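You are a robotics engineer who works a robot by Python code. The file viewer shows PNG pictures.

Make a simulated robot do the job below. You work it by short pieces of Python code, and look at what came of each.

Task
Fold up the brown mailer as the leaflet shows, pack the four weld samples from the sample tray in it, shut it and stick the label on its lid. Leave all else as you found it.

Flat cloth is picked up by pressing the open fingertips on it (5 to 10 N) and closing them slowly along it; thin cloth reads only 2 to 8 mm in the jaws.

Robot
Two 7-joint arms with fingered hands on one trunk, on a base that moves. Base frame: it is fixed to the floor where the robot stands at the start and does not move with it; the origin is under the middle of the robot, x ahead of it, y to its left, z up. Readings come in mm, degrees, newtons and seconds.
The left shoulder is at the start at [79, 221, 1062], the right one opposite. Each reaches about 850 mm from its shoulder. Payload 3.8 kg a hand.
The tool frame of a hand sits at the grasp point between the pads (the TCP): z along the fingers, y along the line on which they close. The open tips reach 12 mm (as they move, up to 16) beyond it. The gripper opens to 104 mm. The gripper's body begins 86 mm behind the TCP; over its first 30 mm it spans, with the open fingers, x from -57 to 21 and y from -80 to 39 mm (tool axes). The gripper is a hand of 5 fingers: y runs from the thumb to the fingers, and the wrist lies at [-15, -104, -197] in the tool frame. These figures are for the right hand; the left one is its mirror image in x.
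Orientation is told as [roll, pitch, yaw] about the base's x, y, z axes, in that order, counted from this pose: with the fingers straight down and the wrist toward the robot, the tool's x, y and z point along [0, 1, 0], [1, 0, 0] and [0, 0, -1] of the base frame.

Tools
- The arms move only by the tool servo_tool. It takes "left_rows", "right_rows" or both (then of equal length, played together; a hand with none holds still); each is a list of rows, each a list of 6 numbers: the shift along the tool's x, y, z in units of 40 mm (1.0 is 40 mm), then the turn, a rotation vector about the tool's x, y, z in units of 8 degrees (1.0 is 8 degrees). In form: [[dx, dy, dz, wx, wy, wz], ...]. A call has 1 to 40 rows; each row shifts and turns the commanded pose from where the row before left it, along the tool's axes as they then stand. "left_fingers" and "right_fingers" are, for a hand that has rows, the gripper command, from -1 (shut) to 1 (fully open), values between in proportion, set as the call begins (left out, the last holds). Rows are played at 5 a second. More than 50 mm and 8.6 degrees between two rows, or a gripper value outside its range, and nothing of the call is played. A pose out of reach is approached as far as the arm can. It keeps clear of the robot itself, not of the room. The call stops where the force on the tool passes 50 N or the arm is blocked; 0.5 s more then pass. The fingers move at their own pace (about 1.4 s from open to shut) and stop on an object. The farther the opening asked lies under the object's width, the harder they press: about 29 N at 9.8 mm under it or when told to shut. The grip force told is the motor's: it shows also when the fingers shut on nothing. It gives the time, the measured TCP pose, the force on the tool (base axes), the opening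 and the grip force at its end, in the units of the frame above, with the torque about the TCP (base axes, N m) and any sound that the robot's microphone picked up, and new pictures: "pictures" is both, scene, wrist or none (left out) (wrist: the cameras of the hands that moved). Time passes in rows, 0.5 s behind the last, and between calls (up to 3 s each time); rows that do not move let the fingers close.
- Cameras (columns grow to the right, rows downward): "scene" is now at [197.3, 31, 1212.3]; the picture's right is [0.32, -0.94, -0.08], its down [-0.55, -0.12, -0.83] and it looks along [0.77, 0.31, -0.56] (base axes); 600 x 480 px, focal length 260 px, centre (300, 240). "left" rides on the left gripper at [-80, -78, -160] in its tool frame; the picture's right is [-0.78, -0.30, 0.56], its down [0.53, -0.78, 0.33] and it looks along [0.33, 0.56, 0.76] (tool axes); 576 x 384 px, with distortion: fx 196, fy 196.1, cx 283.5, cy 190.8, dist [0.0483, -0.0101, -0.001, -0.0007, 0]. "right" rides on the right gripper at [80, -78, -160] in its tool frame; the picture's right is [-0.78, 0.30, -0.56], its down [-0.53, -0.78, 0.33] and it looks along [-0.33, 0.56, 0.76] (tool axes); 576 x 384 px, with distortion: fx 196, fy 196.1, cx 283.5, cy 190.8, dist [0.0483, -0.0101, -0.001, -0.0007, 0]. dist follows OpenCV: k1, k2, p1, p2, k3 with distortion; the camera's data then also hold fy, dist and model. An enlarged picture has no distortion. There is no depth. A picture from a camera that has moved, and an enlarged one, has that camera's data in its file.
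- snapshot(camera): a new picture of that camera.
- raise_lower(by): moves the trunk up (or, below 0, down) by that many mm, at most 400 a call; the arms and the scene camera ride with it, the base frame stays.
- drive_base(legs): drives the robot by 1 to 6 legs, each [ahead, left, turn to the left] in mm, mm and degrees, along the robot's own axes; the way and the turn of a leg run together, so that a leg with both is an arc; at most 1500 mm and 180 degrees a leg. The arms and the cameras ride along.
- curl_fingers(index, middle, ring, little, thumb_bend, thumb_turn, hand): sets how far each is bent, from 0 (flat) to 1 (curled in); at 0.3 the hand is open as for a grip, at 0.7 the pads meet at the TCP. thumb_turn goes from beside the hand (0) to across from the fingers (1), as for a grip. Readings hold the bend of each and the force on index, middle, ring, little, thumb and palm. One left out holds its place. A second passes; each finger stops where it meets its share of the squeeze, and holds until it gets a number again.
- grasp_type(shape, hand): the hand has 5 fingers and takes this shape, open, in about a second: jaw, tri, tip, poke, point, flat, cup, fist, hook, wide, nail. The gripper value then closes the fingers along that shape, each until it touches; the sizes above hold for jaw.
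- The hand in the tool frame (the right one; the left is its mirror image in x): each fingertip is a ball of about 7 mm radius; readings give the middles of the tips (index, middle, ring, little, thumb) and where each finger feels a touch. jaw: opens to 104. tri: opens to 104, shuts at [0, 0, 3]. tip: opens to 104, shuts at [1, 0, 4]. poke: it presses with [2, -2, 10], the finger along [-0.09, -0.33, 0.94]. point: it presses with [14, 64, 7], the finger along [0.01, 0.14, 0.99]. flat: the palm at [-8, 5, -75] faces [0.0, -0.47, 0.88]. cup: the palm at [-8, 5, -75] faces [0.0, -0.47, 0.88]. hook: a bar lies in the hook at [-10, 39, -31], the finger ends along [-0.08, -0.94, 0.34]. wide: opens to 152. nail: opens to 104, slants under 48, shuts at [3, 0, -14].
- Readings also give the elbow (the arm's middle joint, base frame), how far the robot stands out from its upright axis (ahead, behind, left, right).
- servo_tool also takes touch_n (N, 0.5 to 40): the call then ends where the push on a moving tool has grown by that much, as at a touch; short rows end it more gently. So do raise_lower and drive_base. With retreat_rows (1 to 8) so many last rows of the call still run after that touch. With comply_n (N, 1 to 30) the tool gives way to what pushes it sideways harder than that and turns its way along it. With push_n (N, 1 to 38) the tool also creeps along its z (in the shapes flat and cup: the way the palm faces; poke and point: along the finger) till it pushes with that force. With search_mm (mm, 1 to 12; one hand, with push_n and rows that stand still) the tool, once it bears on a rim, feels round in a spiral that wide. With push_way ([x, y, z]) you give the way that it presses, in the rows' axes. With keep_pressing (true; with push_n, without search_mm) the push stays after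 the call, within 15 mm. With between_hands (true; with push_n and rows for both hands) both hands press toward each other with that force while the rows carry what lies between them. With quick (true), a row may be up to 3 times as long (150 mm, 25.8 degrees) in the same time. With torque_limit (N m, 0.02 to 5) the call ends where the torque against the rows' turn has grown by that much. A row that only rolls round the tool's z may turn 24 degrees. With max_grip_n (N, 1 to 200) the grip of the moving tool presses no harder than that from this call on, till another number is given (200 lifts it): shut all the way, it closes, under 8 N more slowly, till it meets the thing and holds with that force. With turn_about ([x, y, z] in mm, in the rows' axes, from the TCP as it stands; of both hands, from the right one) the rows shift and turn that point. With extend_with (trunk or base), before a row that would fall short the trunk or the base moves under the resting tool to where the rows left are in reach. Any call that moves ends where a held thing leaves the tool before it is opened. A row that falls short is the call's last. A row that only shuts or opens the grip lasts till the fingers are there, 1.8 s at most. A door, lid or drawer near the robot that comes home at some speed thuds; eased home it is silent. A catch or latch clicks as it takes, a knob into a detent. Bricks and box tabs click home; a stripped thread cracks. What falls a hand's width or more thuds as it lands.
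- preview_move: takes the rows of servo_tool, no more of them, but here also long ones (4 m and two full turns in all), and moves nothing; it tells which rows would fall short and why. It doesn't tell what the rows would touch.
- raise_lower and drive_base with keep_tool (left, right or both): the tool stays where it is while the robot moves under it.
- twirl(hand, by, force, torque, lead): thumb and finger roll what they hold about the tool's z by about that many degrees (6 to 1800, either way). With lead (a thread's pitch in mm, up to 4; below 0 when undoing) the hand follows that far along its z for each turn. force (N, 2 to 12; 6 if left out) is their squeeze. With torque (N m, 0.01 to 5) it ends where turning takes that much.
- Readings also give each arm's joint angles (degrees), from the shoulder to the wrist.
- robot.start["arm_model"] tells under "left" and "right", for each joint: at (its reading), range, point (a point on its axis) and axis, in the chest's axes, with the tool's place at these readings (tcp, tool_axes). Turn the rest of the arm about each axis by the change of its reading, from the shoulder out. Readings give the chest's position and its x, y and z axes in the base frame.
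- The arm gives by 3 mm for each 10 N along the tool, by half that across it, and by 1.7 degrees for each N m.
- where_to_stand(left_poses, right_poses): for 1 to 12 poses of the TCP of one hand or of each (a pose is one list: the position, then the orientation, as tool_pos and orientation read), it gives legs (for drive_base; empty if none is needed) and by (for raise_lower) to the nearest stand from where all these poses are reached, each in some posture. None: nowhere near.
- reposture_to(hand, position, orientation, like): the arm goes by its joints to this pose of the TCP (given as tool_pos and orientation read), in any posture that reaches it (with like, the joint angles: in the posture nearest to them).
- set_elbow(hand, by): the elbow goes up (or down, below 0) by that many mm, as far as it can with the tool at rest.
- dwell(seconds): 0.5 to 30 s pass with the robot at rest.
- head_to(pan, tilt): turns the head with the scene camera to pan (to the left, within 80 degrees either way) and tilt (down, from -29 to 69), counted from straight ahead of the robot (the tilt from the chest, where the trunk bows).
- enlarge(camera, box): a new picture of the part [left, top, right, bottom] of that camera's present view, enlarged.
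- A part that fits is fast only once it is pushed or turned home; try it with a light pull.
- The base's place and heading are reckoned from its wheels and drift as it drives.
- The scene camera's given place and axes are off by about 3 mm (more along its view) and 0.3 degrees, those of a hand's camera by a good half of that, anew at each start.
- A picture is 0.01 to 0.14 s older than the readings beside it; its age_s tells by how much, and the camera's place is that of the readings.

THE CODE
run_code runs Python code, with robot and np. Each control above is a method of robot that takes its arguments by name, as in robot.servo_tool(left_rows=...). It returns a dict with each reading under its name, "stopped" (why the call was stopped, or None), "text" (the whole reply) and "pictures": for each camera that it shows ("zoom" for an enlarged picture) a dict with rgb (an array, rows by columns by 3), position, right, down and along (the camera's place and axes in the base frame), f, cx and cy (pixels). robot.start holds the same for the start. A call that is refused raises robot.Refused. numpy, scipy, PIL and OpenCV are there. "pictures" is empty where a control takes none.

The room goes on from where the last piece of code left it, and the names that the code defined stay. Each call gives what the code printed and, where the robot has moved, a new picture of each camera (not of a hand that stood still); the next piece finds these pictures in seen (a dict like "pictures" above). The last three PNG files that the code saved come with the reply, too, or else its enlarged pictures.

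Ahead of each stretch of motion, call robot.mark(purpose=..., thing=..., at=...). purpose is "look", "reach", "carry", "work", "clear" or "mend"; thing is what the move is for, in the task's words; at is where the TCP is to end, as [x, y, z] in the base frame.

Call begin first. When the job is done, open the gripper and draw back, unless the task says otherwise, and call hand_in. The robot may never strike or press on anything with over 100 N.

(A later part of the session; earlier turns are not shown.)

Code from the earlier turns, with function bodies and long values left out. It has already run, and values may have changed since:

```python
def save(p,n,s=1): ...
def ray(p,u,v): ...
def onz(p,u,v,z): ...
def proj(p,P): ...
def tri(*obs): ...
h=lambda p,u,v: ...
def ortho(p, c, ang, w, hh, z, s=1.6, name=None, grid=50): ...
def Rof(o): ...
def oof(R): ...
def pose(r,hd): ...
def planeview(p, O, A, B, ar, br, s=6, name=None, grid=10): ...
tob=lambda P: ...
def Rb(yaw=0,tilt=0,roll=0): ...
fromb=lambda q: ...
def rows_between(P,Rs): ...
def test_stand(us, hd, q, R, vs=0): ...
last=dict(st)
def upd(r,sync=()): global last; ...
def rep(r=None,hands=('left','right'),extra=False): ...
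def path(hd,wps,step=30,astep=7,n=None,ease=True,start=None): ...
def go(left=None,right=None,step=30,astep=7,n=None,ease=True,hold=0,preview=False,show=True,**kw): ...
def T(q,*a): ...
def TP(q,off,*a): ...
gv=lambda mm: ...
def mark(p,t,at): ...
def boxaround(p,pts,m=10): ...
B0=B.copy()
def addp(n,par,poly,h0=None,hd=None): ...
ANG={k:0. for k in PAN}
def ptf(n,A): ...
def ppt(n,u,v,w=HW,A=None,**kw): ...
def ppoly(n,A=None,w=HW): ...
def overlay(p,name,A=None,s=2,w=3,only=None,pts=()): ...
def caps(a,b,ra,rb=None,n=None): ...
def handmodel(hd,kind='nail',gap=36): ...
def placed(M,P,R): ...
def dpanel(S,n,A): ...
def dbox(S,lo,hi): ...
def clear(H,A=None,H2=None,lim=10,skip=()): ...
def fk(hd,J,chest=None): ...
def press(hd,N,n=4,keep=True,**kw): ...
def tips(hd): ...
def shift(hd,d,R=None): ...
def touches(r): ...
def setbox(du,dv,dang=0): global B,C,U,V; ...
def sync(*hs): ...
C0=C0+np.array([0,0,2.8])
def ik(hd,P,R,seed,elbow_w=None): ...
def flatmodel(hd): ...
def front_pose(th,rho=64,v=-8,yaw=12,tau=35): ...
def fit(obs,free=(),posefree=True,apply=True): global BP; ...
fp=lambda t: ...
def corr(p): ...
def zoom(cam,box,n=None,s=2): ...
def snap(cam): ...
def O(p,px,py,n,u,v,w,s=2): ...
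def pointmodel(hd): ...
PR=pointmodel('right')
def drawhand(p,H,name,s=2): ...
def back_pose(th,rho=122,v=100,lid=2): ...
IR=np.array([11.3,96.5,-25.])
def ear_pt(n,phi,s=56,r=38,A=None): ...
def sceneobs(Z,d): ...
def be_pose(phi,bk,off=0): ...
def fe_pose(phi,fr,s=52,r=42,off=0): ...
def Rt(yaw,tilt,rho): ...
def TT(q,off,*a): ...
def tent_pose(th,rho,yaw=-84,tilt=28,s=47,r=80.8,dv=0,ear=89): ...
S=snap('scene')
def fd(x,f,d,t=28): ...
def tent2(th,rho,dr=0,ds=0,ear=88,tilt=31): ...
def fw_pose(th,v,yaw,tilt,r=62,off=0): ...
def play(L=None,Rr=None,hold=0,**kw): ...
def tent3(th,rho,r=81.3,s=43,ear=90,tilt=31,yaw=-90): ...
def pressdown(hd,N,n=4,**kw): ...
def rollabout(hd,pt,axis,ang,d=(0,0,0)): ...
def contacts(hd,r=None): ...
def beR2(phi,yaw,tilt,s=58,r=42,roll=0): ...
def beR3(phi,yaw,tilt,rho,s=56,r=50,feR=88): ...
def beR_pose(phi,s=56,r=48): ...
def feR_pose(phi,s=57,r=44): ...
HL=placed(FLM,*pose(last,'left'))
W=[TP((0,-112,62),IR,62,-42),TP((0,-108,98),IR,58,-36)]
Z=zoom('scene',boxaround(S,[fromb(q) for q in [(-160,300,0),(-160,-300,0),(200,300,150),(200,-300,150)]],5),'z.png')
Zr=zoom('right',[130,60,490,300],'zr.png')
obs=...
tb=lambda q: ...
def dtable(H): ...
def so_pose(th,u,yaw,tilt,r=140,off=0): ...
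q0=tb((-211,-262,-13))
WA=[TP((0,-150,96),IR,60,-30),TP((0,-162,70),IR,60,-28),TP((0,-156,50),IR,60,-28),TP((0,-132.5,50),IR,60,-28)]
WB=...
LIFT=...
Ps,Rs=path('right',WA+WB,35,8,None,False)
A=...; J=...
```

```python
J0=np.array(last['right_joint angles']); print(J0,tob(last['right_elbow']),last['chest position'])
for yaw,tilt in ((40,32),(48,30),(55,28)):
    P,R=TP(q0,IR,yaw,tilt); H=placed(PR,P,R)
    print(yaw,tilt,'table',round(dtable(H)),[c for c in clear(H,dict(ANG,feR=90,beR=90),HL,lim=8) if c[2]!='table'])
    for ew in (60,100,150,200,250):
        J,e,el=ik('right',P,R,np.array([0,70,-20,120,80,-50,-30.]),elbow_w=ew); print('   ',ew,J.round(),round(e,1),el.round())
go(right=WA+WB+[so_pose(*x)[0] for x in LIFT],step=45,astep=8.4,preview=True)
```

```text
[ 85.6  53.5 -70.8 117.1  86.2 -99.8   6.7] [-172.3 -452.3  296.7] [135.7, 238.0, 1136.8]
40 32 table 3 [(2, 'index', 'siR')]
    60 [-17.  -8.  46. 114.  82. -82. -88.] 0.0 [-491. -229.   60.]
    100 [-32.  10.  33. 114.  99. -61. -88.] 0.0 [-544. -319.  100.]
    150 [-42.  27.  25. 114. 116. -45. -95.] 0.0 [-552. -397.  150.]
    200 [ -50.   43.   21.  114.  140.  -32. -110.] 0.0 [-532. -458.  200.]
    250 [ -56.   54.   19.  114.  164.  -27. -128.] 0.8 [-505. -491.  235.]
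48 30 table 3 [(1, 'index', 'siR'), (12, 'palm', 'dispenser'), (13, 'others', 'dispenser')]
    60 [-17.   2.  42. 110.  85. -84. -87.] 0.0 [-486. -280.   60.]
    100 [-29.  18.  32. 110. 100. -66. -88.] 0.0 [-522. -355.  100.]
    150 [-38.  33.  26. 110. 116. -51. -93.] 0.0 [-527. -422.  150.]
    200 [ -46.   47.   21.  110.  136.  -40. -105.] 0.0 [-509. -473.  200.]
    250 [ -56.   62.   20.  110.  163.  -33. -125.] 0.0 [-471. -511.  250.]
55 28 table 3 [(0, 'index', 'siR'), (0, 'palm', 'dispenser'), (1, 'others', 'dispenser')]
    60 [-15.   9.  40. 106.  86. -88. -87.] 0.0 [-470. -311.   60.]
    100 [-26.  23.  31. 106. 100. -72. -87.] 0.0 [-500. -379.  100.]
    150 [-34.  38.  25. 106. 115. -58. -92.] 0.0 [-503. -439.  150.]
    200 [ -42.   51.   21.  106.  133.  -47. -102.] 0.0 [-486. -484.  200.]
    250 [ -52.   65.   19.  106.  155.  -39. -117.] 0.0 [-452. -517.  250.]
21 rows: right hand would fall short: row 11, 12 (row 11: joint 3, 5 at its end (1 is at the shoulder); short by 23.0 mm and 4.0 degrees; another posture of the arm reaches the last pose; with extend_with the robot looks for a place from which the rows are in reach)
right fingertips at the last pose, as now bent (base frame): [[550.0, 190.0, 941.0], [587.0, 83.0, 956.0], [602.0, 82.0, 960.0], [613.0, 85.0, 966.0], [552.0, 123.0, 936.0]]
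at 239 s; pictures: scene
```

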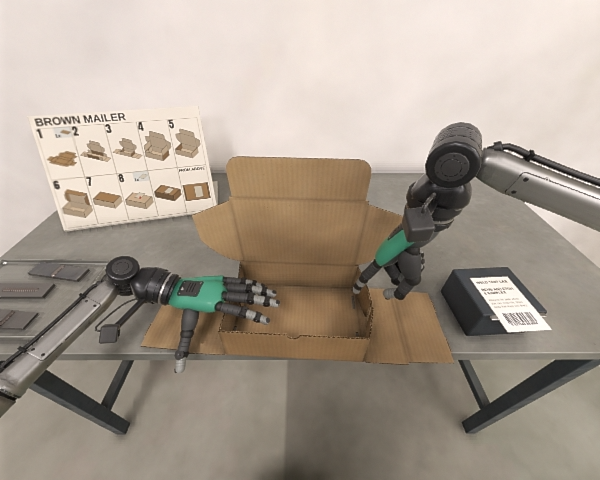

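```python
def simpath(hd,poses,J):
    out=[]
    for P,R in poses:
        J,e,el=ik(hd,P,R,J); out.append((J,e,el))
    return out
for q,yaw,tilt in (((0,-160,60),60,-28),((-25,-180,70),56,-12),((-45,-200,75),52,0)):
    P,R=TP(q,IR,yaw,tilt); J,e,el=ik('right',P,R,J0); print(q,J.round(),el.round(),clear(placed(PR,P,R),dict(ANG,feR=90,beR=90),HL,lim=10))
    for ew in (260,220,180,140,100):
        J,e,el=ik('right',P,R,J,elbow_w=ew); 
        Ps,Rs=path('right',WB[2:]+[so_pose(*x)[0] for x in LIFT],35,8,None,False,start=(P,R))
        o=simpath('right',zip(Ps,Rs),J); JJ=np.array([x[0] for x in o])
        print('   ',ew,J.round(),round(e,1),'| then j2max',JJ[:,1].max().round(),'j6max',JJ[:,5].max().round(),'j5max',JJ[:,4].max().round(),'err',round(max(x[1] for x in o),1),'end',JJ[-1].round(),o[-1][2].round())
```

```text
(0, -160, 60) [ 78.  70. -72. 122.  84. -84.  -7.] [-244. -503.  295.] []
    260 [ 61.  67. -52. 122.  80. -90.  -7.] 0.0 | then j2max 135.0 j6max -14.0 j5max 164.0 err 33.8 end [ 69.  77. -63. 112. 119. -67. -61.] [-281. -519.  298.]
    220 [ 47.  60. -36. 122.  75. -98.  -9.] 0.0 | then j2max 133.0 j6max -13.0 j5max 164.0 err 33.8 end [ 69.  77. -63. 112. 119. -67. -61.] [-281. -519.  298.]
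    180 [  39.   52.  -25.  122.   68. -106.  -12.] 0.0 | then j2max 132.0 j6max -12.0 j5max 164.0 err 33.8 end [ 69.  77. -63. 112. 119. -67. -61.] [-281. -519.  298.]
    140 [  33.   42.  -16.  122.   60. -115.  -16.] 0.0 | then j2max 44.0 j6max -75.0 j5max 90.0 err 0.0 end [  27.   38.    1.  112.   87. -105.  -53.] [-270. -420.  122.]
    100 [  32.   41.  -15.  122.   59. -115.  -17.] 2.1 | then j2max 43.0 j6max -75.0 j5max 90.0 err 0.0 end [  27.   38.    1.  112.   86. -105.  -53.] [-269. -419.  122.]
(-25, -180, 70) [ 78.  92. -80. 133.  89. -58. -13.] [-344. -536.  329.] []
    260 [ 147.   96. -147.  134.   86.  -62.  -14.] 4.2 | then j2max 147.0 j6max -41.0 j5max 133.0 err 42.2 end [ 130.   76. -131.  112.  133.  -57.  -70.] [-274. -517.  363.]
    220 [ 148.   98. -147.  135.   86.  -62.  -15.] 7.5 | then j2max 147.0 j6max -41.0 j5max 133.0 err 42.2 end [ 130.   76. -131.  112.  133.  -57.  -70.] [-274. -517.  363.]
    180 [ 148.  101. -147.  135.   85.  -63.  -16.] 10.9 | then j2max 147.0 j6max -41.0 j5max 133.0 err 42.2 end [ 130.   76. -131.  112.  133.  -57.  -70.] [-274. -517.  363.]
    140 [ 149.  103. -147.  136.   84.  -65.  -16.] 14.6 | then j2max 147.0 j6max -41.0 j5max 133.0 err 42.2 end [ 130.   76. -131.  112.  133.  -57.  -70.] [-274. -517.  363.]
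    100 [ 149.  106. -147.  137.   83.  -66.  -17.] 18.5 | then j2max 147.0 j6max -41.0 j5max 133.0 err 42.2 end [ 130.   76. -131.  112.  133.  -57.  -70.] [-274. -517.  363.]
(-45, -200, 75) [ 83. 107. -94. 138.  94. -39. -25.] [-419. -535.  345.] [(10, 'others', 'dispenser')]
    260 [ 130.  115. -134.  138.   85.  -55.  -25.] 0.0 | then j2max 147.0 j6max -29.0 j5max 128.0 err 44.1 end [ 115.   78. -113.  112.  128.  -60.  -67.] [-276. -519.  343.]
    220 [ 142.  121. -143.  138.   82.  -63.  -26.] 0.0 | then j2max 147.0 j6max -29.0 j5max 128.0 err 44.1 end [ 115.   78. -113.  112.  128.  -60.  -67.] [-276. -519.  343.]
    180 [ 150.  128. -147.  138.   78.  -70.  -28.] 0.8 | then j2max 147.0 j6max -29.0 j5max 128.0 err 44.1 end [ 115.   78. -113.  112.  128.  -60.  -67.] [-276. -519.  343.]
    140 [ 152.  132. -147.  139.   77.  -73.  -30.] 4.9 | then j2max 147.0 j6max -29.0 j5max 128.0 err 44.1 end [ 115.   78. -113.  112.  128.  -60.  -67.] [-276. -519.  343.]
    100 [ 155.  137. -147.  139.   76.  -77.  -32.] 9.6 | then j2max 147.0 j6max -29.0 j5max 128.0 err 44.1 end [ 115.   78. -113.  112.  128.  -60.  -67.] [-276. -519.  343.]
at 239 s; pictures: none, as the robot has not moved
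```

```python
WA=[TP((0,-150,97),IR,62,-26),TP((0,-163,72),IR,64,-19),TP((0,-157,50),IR,65,-15),TP((0,-132.5,50),IR,65,-15)]
Ps,Rs=path('right',WA,20,7,None,True)
for P,R in zip(Ps,Rs):
    c=clear(placed(PR,P,R),ANG,HL,lim=6)
    if c: print(tob(P+R@IR).round(),c)
mark('work','right ears',WA[-1][0])
r=go(right=WA[:3],step=24,show=False)
r=go(right=WA[3:],step=10,hold=1); print(tips('right')[0],contacts('right'))
Zr=zoom('right',[190,40,490,240],'zr0.png'); overlay(Zr,'zro.png',dict(ANG,feR=89,beR=89),pts=[tips('right')[0]])
```

```text
[   0. -158.   52.] [(5, 'index', 'beR'), (6, 'index', 'feR')]
[  -0. -142.   50.] [(-4, 'index', 'feR'), (-3, 'index', 'beR')]
[  -0. -132.   50.] [(-3, 'index', 'feR'), (0, 'index', 'beR')]
  > right joints allow a turn about the tool's z of: [160.0, -170.0]
right t 242.5 q [ -30.6 -227.6   50.2] yaw,tilt,roll [ 64.7 -14.9  -0.1] F [ 1.3 -0.2  0.2] gap 50.2 ff [1.1, 0.0, 0.1, 0.0, 0.0, 0.0] lag [-1.3 -0.   0.6]
[  -0.5 -132.3   48.3] {'index': array([  -6. , -131.3,   48.3])}
at 243 s; pictures: scene, right, left, zr0.png, zro.png
```

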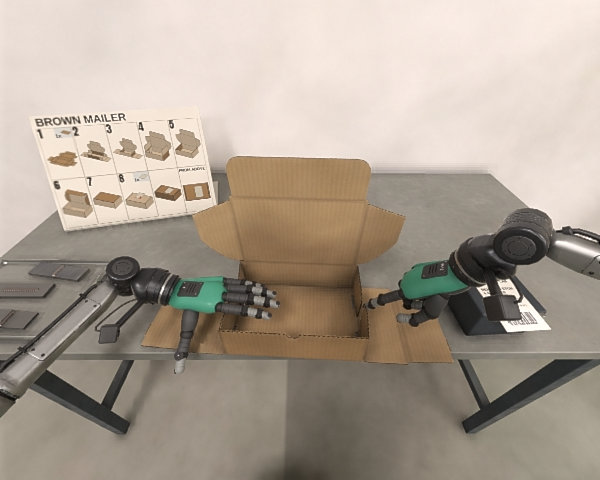

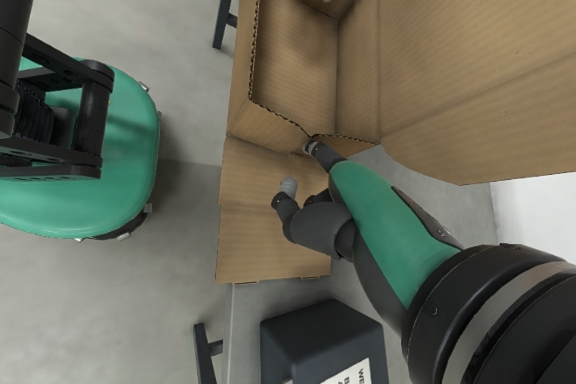

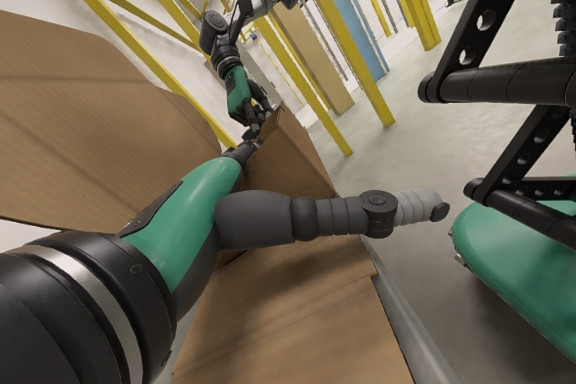

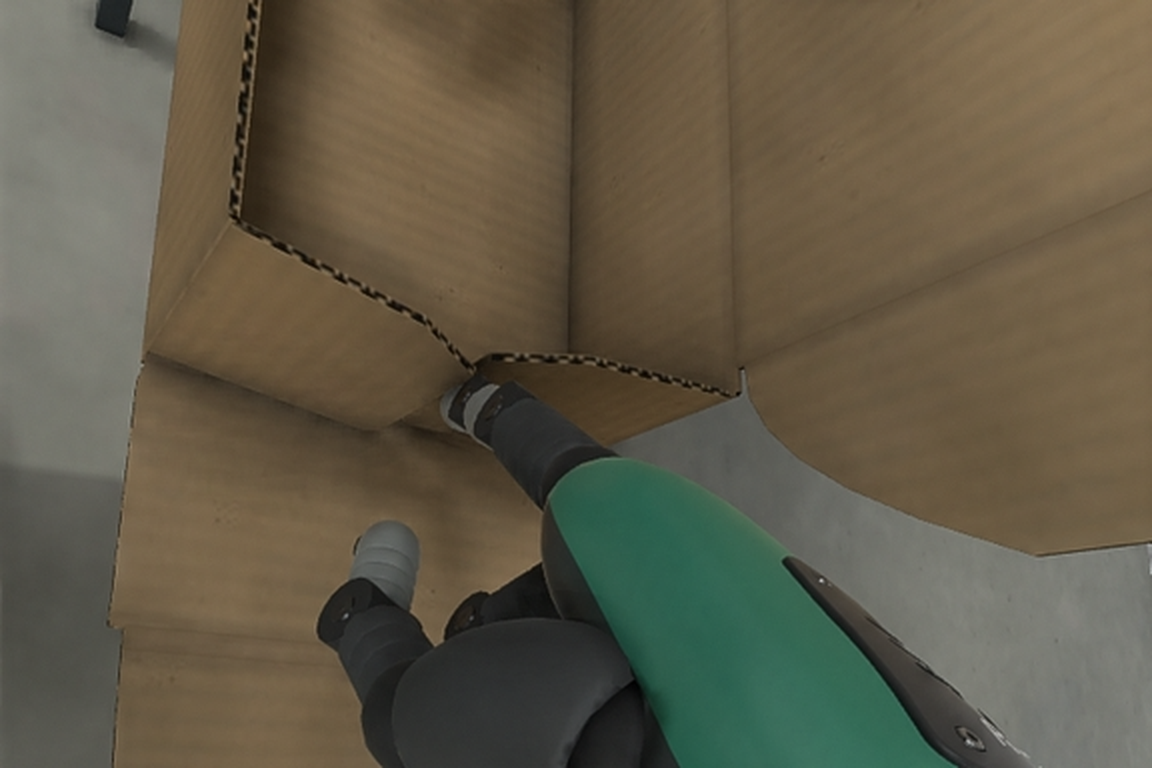

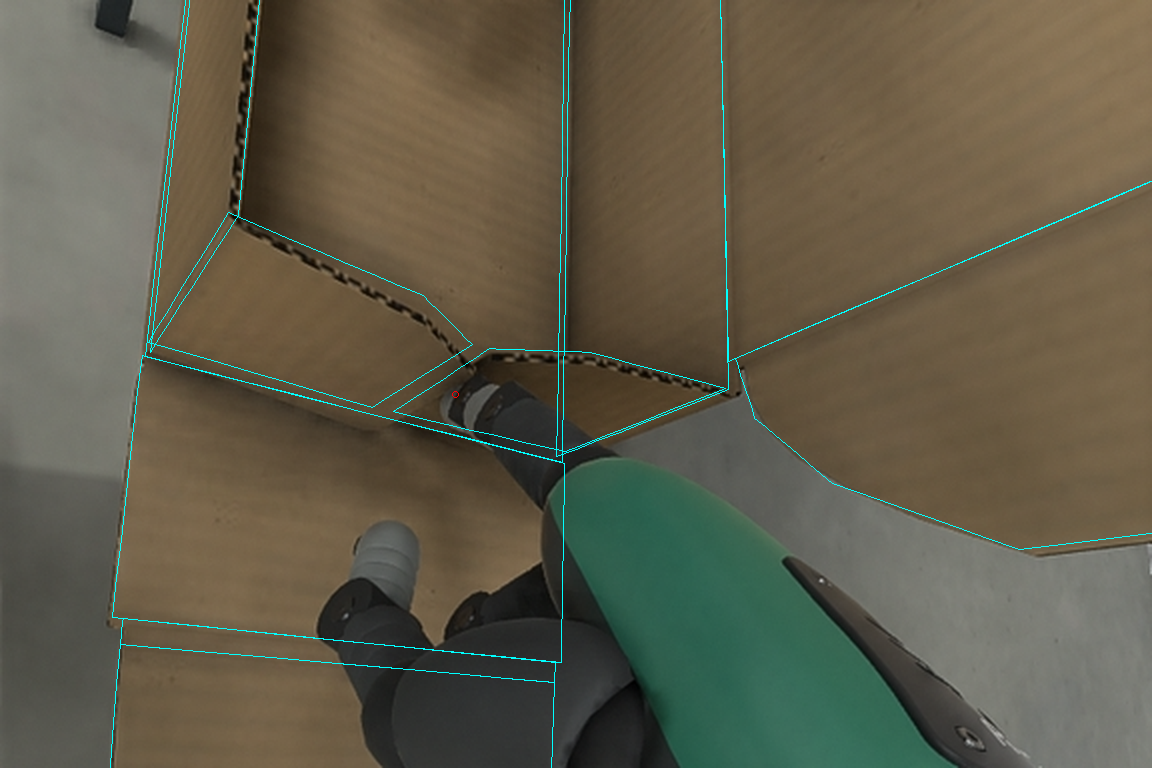

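```python
ANG.update(feR=85,beR=89)
W=[TP((-4,-158,58),IR,64,-16)]
mark('reach','right side flap',TP(q0,IR,44,24)[0])
r=go(right=W,step=16,show=False)
r=upd(robot.set_elbow(hand='right',by=-160)); rep(r,('right',),extra=True)
```

```text
right t 245.7 q [ -36.8 -251.1   60.4] yaw,tilt,roll [ 63.9 -15.6  -0.2] F [-0.3  0.1  0.6] gap 51.1 ff [0.0, 0.1, 0.0, 0.0, 0.0, 0.0] lag [-0.7 -1.4  0.2]
   tips [[12.3, 96.0, -24.6], [-8.9, -11.9, -48.8], [-23.8, -14.7, -54.3], [-35.3, -13.3, -59.7], [20.0, 30.9, -26.6]] bend [0.0, 0.95, 0.95, 0.95, 1.0, 0.85] 
   J [20.2, 48.6, -7.1, 124.5, 67.3, -97.5, -24.9] elbow [-300.7 -456.6  146.4]
at 246 s; pictures: scene, right
```

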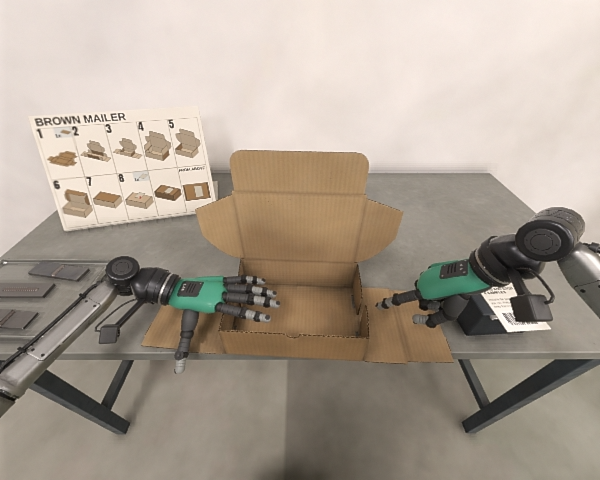

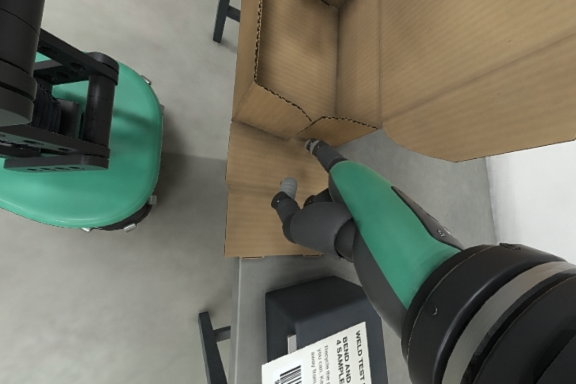

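```python
rep(hands=('left',),extra=True); print(contacts('left'))
S=snap('scene')
Z=zoom('scene',boxaround(S,[fromb(q) for q in [(-160,300,0),(-160,-300,0),(200,300,150),(200,-300,150)]],5),'z.png'); overlay(Z,'zo.png')
Z2=zoom('scene',boxaround(S,[fromb(q) for q in [(-90,190,0),(-90,30,0),(100,190,100),(100,30,100)]],5),'z2.png')
```

```text
left t 245.7 q [-25.8 117.5  -0.8] yaw,tilt,roll [-93.2  31.2   1.7] F [-0.9 -1.2 22.5] gap 154.3 ff [12.8, 0.0, 0.1, 11.2, 0.0, 0.0] lag [ 0.9  0.2 -0.5]
   tips [[-20.9, 98.0, -26.5], [11.6, 106.0, -19.9], [32.6, 98.2, -24.2], [59.8, 72.7, -35.3], [-96.2, -52.3, -52.2]] bend [0.0, 0.0, 0.0, 0.03, 0.17, 0.24] 
   J [24.1, 41.5, -23.1, 94.4, 110.7, -76.6, -83.3] elbow [-323.5  385.5  121.9]
{'index': array([-40.2, 124.6,  74.1]), 'little': array([ 27. , 117. ,  75.3])}
at 246 s; pictures: z.png, zo.png, z2.png
```

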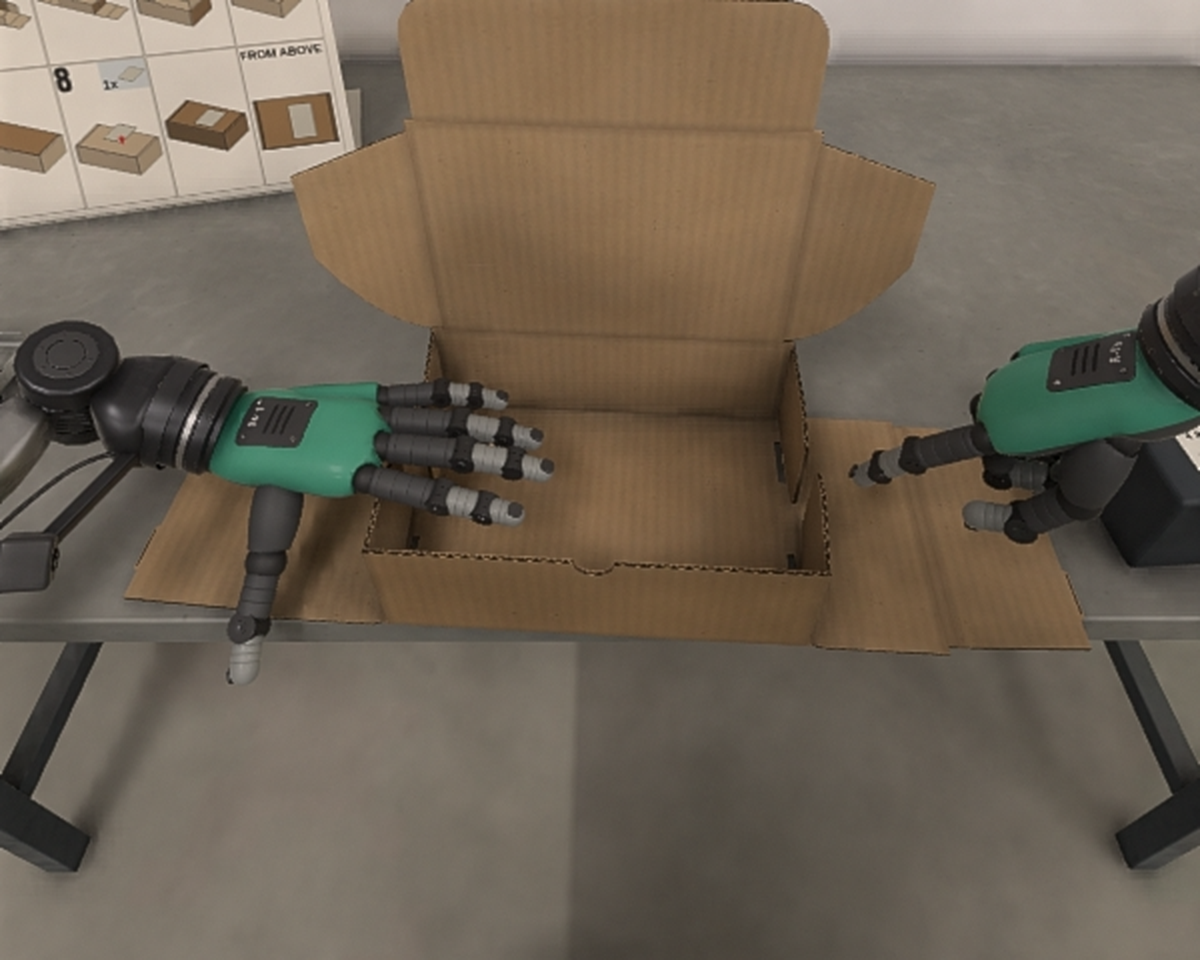

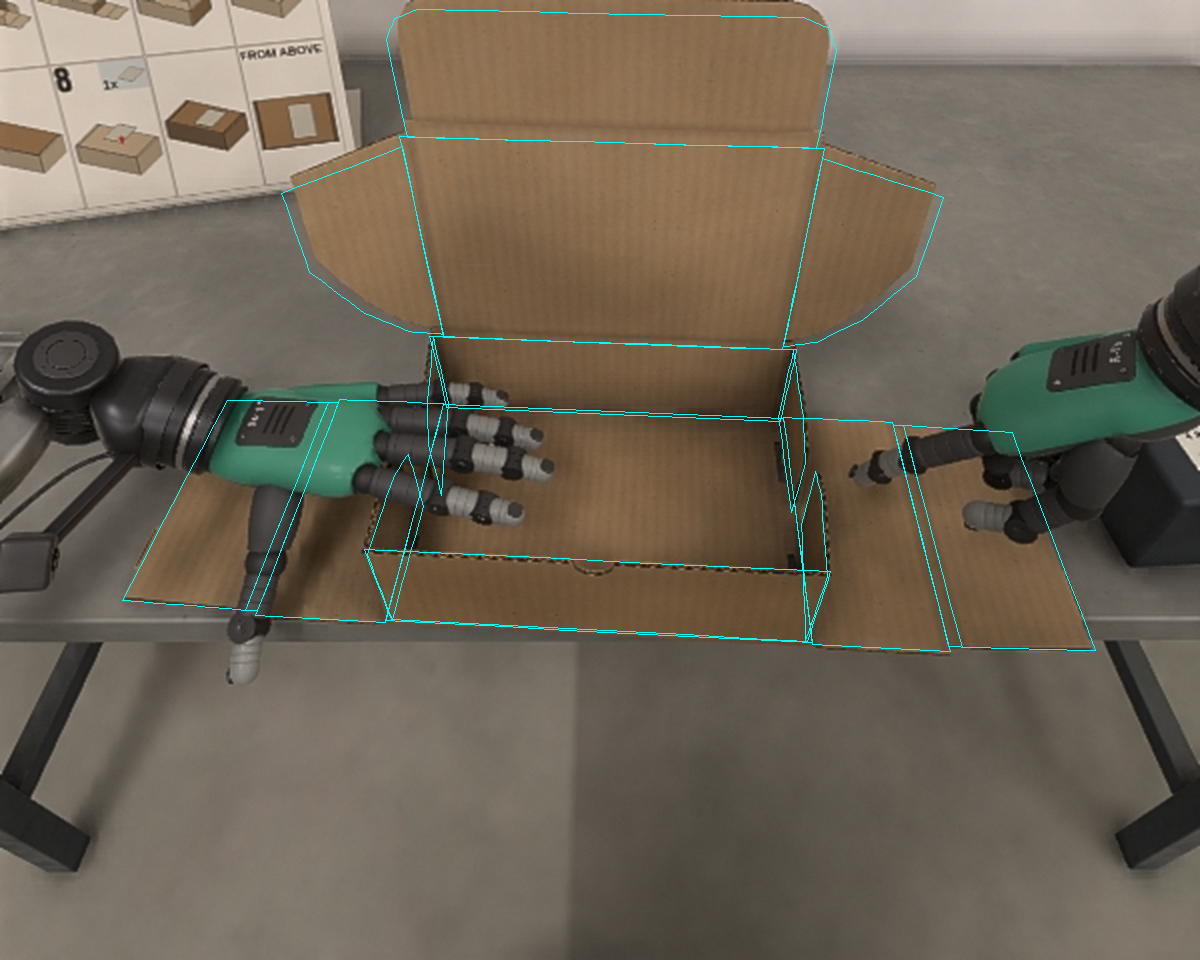

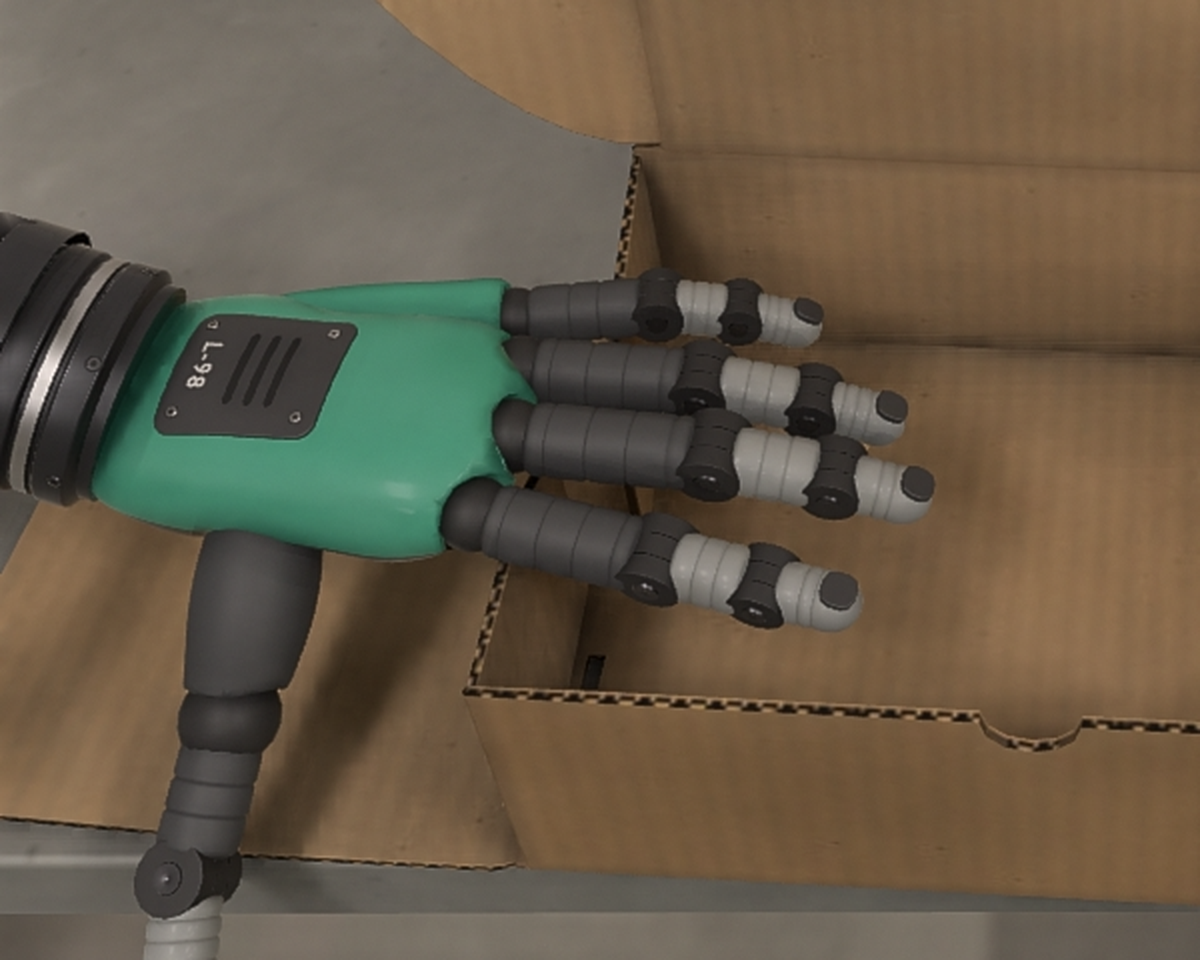

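```python
sync('left')
W=[rollabout('left',(-40,121,73),(0,-1,0),-1.0,(-4,0,0))]
mark('work','left ears',W[0][0])
r=go(left=W,n=2,ease=False,hold=2,push_n=21,push_way=list(W[0][1].T@np.array([0,0,-1.])),keep_pressing=True); sync('left'); print(contacts('left'))
Z=zoom('scene',boxaround(S,[fromb(q) for q in [(-160,300,0),(-160,-300,0),(200,300,150),(200,-300,150)]],5),'z.png'); overlay(Z,'zo.png')
q0=tb((-211,-258,-15))
WB=[TP((-35,-185,60),IR,56,-8),TP((-80,-228,52),IR,48,6),TP((-108,-272,20),IR,43,20),TP(q0+np.array([-20,-18,0]),IR,42,27),TP(q0,IR,42,27)]
LIFT=((3,-68,42,27),(10,-66,42,27),(18,-61,41,25),(30,-60,41,19),(45,-56,48,11),(60,-48,64,6),(75,-37,80,5),(90,-25,90,5))
go(right=WB+[so_pose(*x,r=136)[0] for x in LIFT],step=45,astep=8.4,preview=True)
J=np.array(last['right_joint angles'])
Ps,Rs=path('right',WB,35,8,None,False)
for P,R in zip(Ps,Rs):
    H=placed(PR,P,R); print(tob(P+R@IR).round(),[c for c in clear(H,ANG,HL,lim=8) if c[2]!='table'],round(dtable(H)))
for x in LIFT:
    (P,R),A=so_pose(*x,r=136); H=placed(PR,P,R); print(x,tob(P+R@IR).round(),[c for c in clear(H,A,HL,lim=8) if c[2]!='table'],round(dtable(H)))
```

```text
> left joints allow a turn about the tool's z of: [120.0, -220.0]
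left t 247.1 q [-29.9 119.1  -3. ] yaw,tilt,roll [-91.6  31.2  -0.7] F [-0.2  0.  19.9] gap 155.6 ff [14.1, 0.0, 0.1, 6.4, 0.0, 0.1] lag [-1.2 -1.6  2. ]
{'index': array([-40.1, 127.2,  73.7]), 'little': array([ 24.8, 119.7,  73. ])}
17 rows: every row is in reach
right fingertips at the last pose, as now bent (base frame): [[551.0, 189.0, 937.0], [587.0, 83.0, 952.0], [602.0, 82.0, 956.0], [613.0, 85.0, 962.0], [552.0, 123.0, 932.0]]
[  -4. -158.   58.] [] 53
[ -24. -176.   59.] [] 55
[ -45. -195.   58.] [(13, 'others', 'dispenser')] 54
[ -66. -215.   54.] [(12, 'others', 'dispenser'), (16, 'palm', 'dispenser')] 51
[ -85. -236.   46.] [] 48
[ -98. -257.   31.] [] 44
[-104. -274.   12.] [] 40
[ -91. -279.  -11.] [(8, 'index', 'siR')] 26
[ -69. -261.  -15.] [(2, 'index', 'siR')] 2
(3, -68, 42, 27) [ -68. -261.   -0.] [(-4, 'index', 'siR'), (18, 'others', 'dispenser')] 2
(10, -66, 42, 27) [ -66. -260.   16.] [(-4, 'index', 'siR'), (14, 'others', 'dispenser')] 14
(18, -61, 41, 25) [ -61. -257.   35.] [(-3, 'index', 'siR'), (11, 'others', 'dispenser'), (15, 'palm', 'dispenser')] 30
(30, -60, 41, 19) [ -60. -247.   62.] [(-3, 'index', 'siR'), (10, 'others', 'dispenser'), (12, 'palm', 'dispenser')] 55
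(45, -56, 48, 11) [ -56. -227.   91.] [(-3, 'index', 'siR'), (6, 'others', 'dispenser')] 85
(60, -48, 64, 6) [ -48. -200.  115.] [(-3, 'index', 'siR')] 104
(75, -37, 80, 5) [ -37. -169.  131.] [(-2, 'index', 'siR')] 113
(90, -25, 90, 5) [ -25. -134.  137.] [(-2, 'index', 'siR')] 120
at 247 s; pictures: scene, left, z.png, zo.png
```

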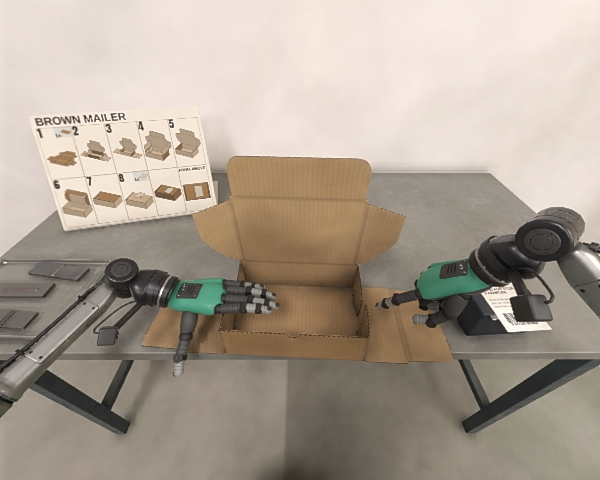

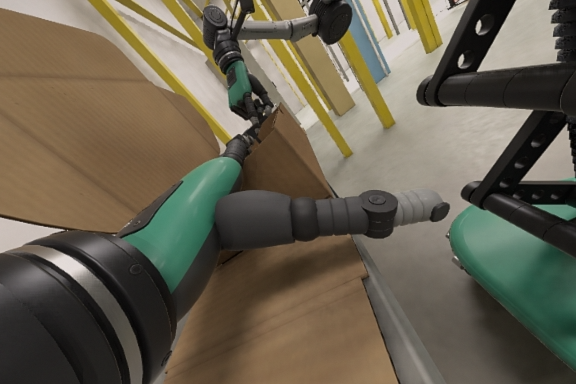

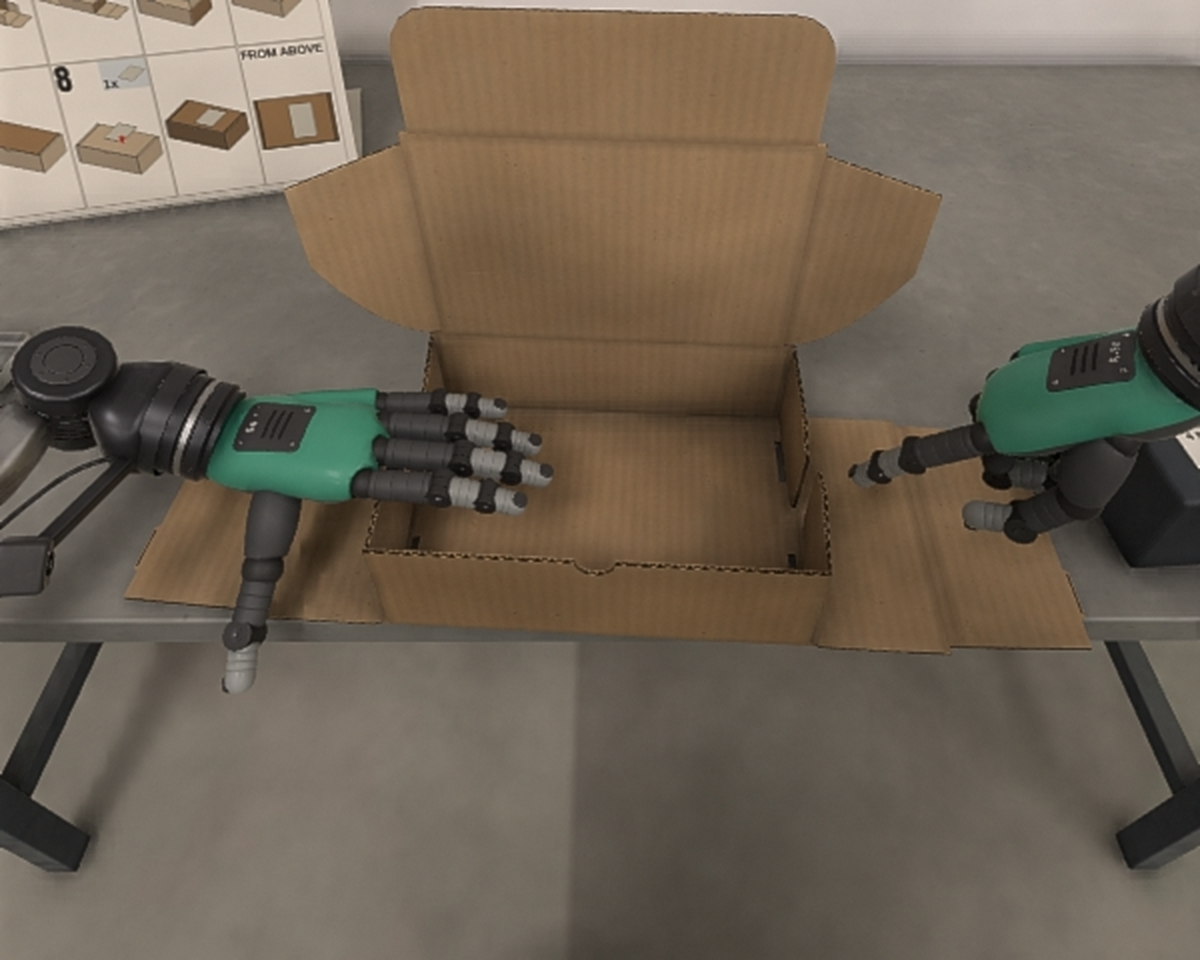

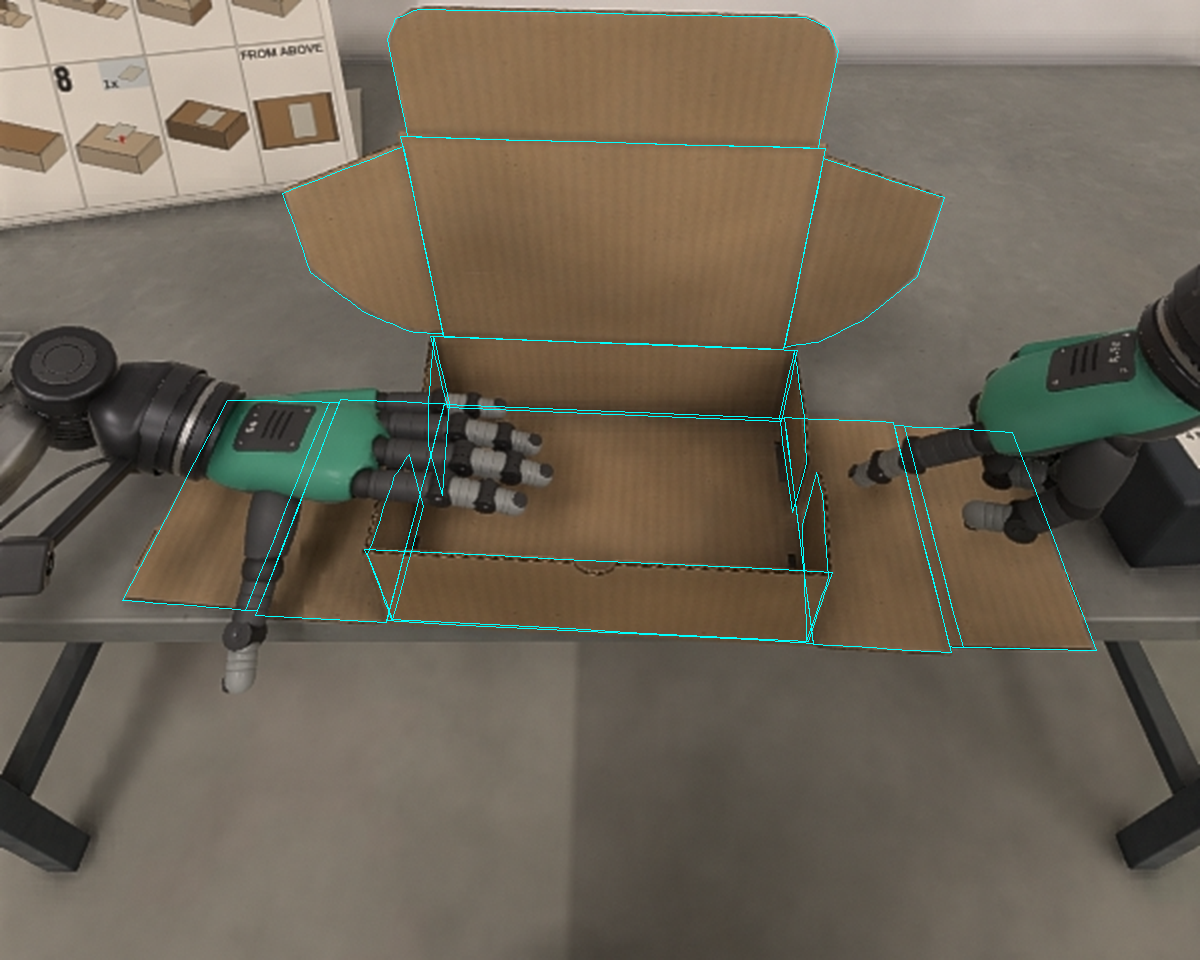

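```python
mark('reach','right side flap',WB[-1][0])
r=go(right=WB[:4],step=32,show=False); rep(r,('right',),extra=True)
r=go(right=WB[4:],step=9,touch_n=3,hold=0)
print(tips('right')[0],((fromb(tips('right')[0])-C0)@B0),contacts('right'))
Zr=zoom('right',[230,70,410,190],'zr.png')
```

```text
> right joints allow a turn about the tool's z of: [60.0, -180.0]
right t 250.5 q [-136.4 -338.   -81. ] yaw,tilt,roll [41.9 27.1  0. ] F [-0.4  0.5 -0.3] gap 51.1 ff [0.0, 0.1, 0.0, 0.1, 0.0, 0.1] lag [-0.4  0.1 -0.1]
   tips [[12.3, 96.0, -24.6], [-8.9, -11.9, -48.8], [-23.8, -14.7, -54.3], [-35.3, -13.3, -59.7], [20.0, 30.9, -26.6]] bend [0.0, 0.95, 0.95, 0.95, 1.0, 0.85] 
   J [-35.1, 12.1, 36.0, 115.5, 97.1, -64.2, -85.5] elbow [-551.9 -331.1  112. ]
  > right joints allow a turn about the tool's z of: [60.0, -180.0]
right t 252.1 q [-117.2 -318.3  -80.8] yaw,tilt,roll [42.  27.1 -0. ] F [-0.5  0.5 -0.3] gap 51.1 ff [0.0, 0.1, 0.1, 0.1, 0.0, 0.0] lag [ 0.4 -1.5 -0.3]
[ -70.3 -259.4  -15.2] [-212.2 -255.9  -15.2] {}
at 252 s; pictures: scene, right, left, zr.png
```

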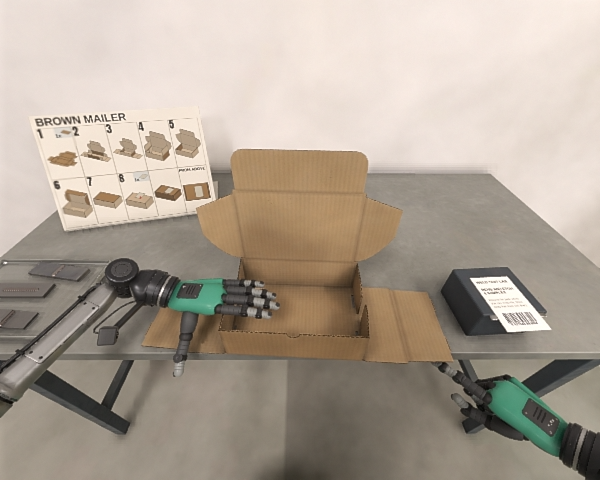

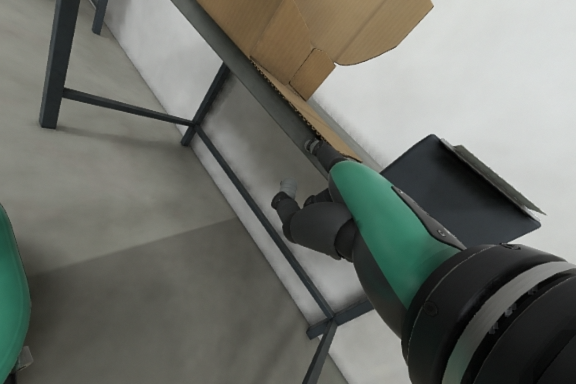

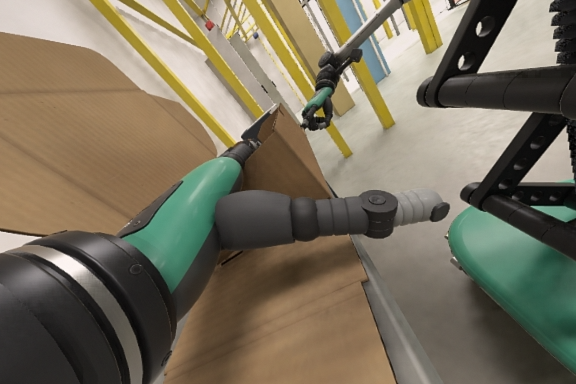

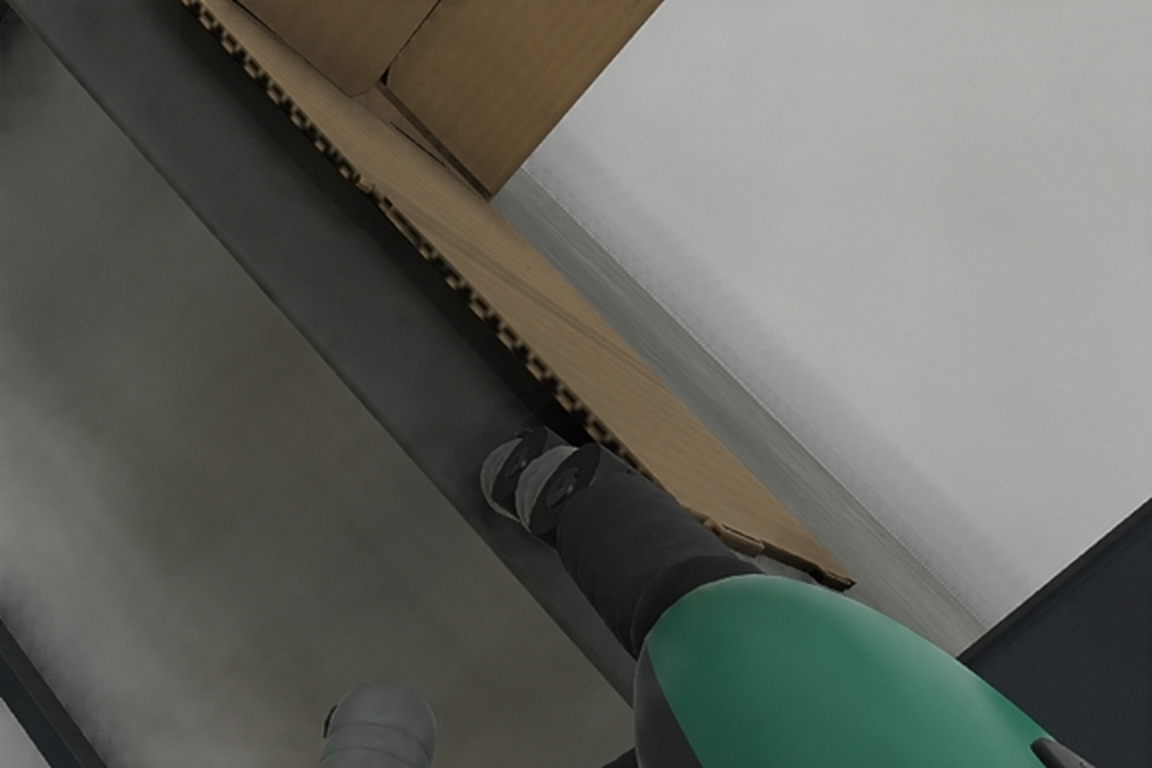

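```python
rep(hands=('left',),extra=True); print(contacts('left'))
Z=zoom('scene',boxaround(S,[fromb(q) for q in [(-160,300,0),(-160,-300,0),(200,300,150),(200,-300,150)]],5),'z.png'); overlay(Z,'zo.png',dict(ANG,back=86))
```

```text
> right joints allow a turn about the tool's z of: [60.0, -180.0]
left t 252.1 q [-31.3 117.7  -1.9] yaw,tilt,roll [-91.6  31.2  -0.7] F [-2.8 -0.3 20.3] gap 161.7 ff [19.0, 0.0, 0.0, 1.0, 0.1, 0.0] lag [ 1.4  1.4 -1.1]
   tips [[-4.7, 97.0, -24.9], [11.4, 106.0, -19.8], [32.6, 98.2, -24.2], [50.5, 83.9, -47.9], [-96.2, -52.3, -52.2]] bend [0.0, 0.0, 0.0, 0.0, 0.17, 0.24] 
   J [23.4, 41.8, -23.1, 94.8, 111.0, -76.7, -81.6] elbow [-325.2  389.   121.2]
{'index': array([-40.3, 125.4,  74.4]), 'little': array([ 21.9, 118.3,  73.7])}
at 252 s; pictures: z.png, zo.png
```

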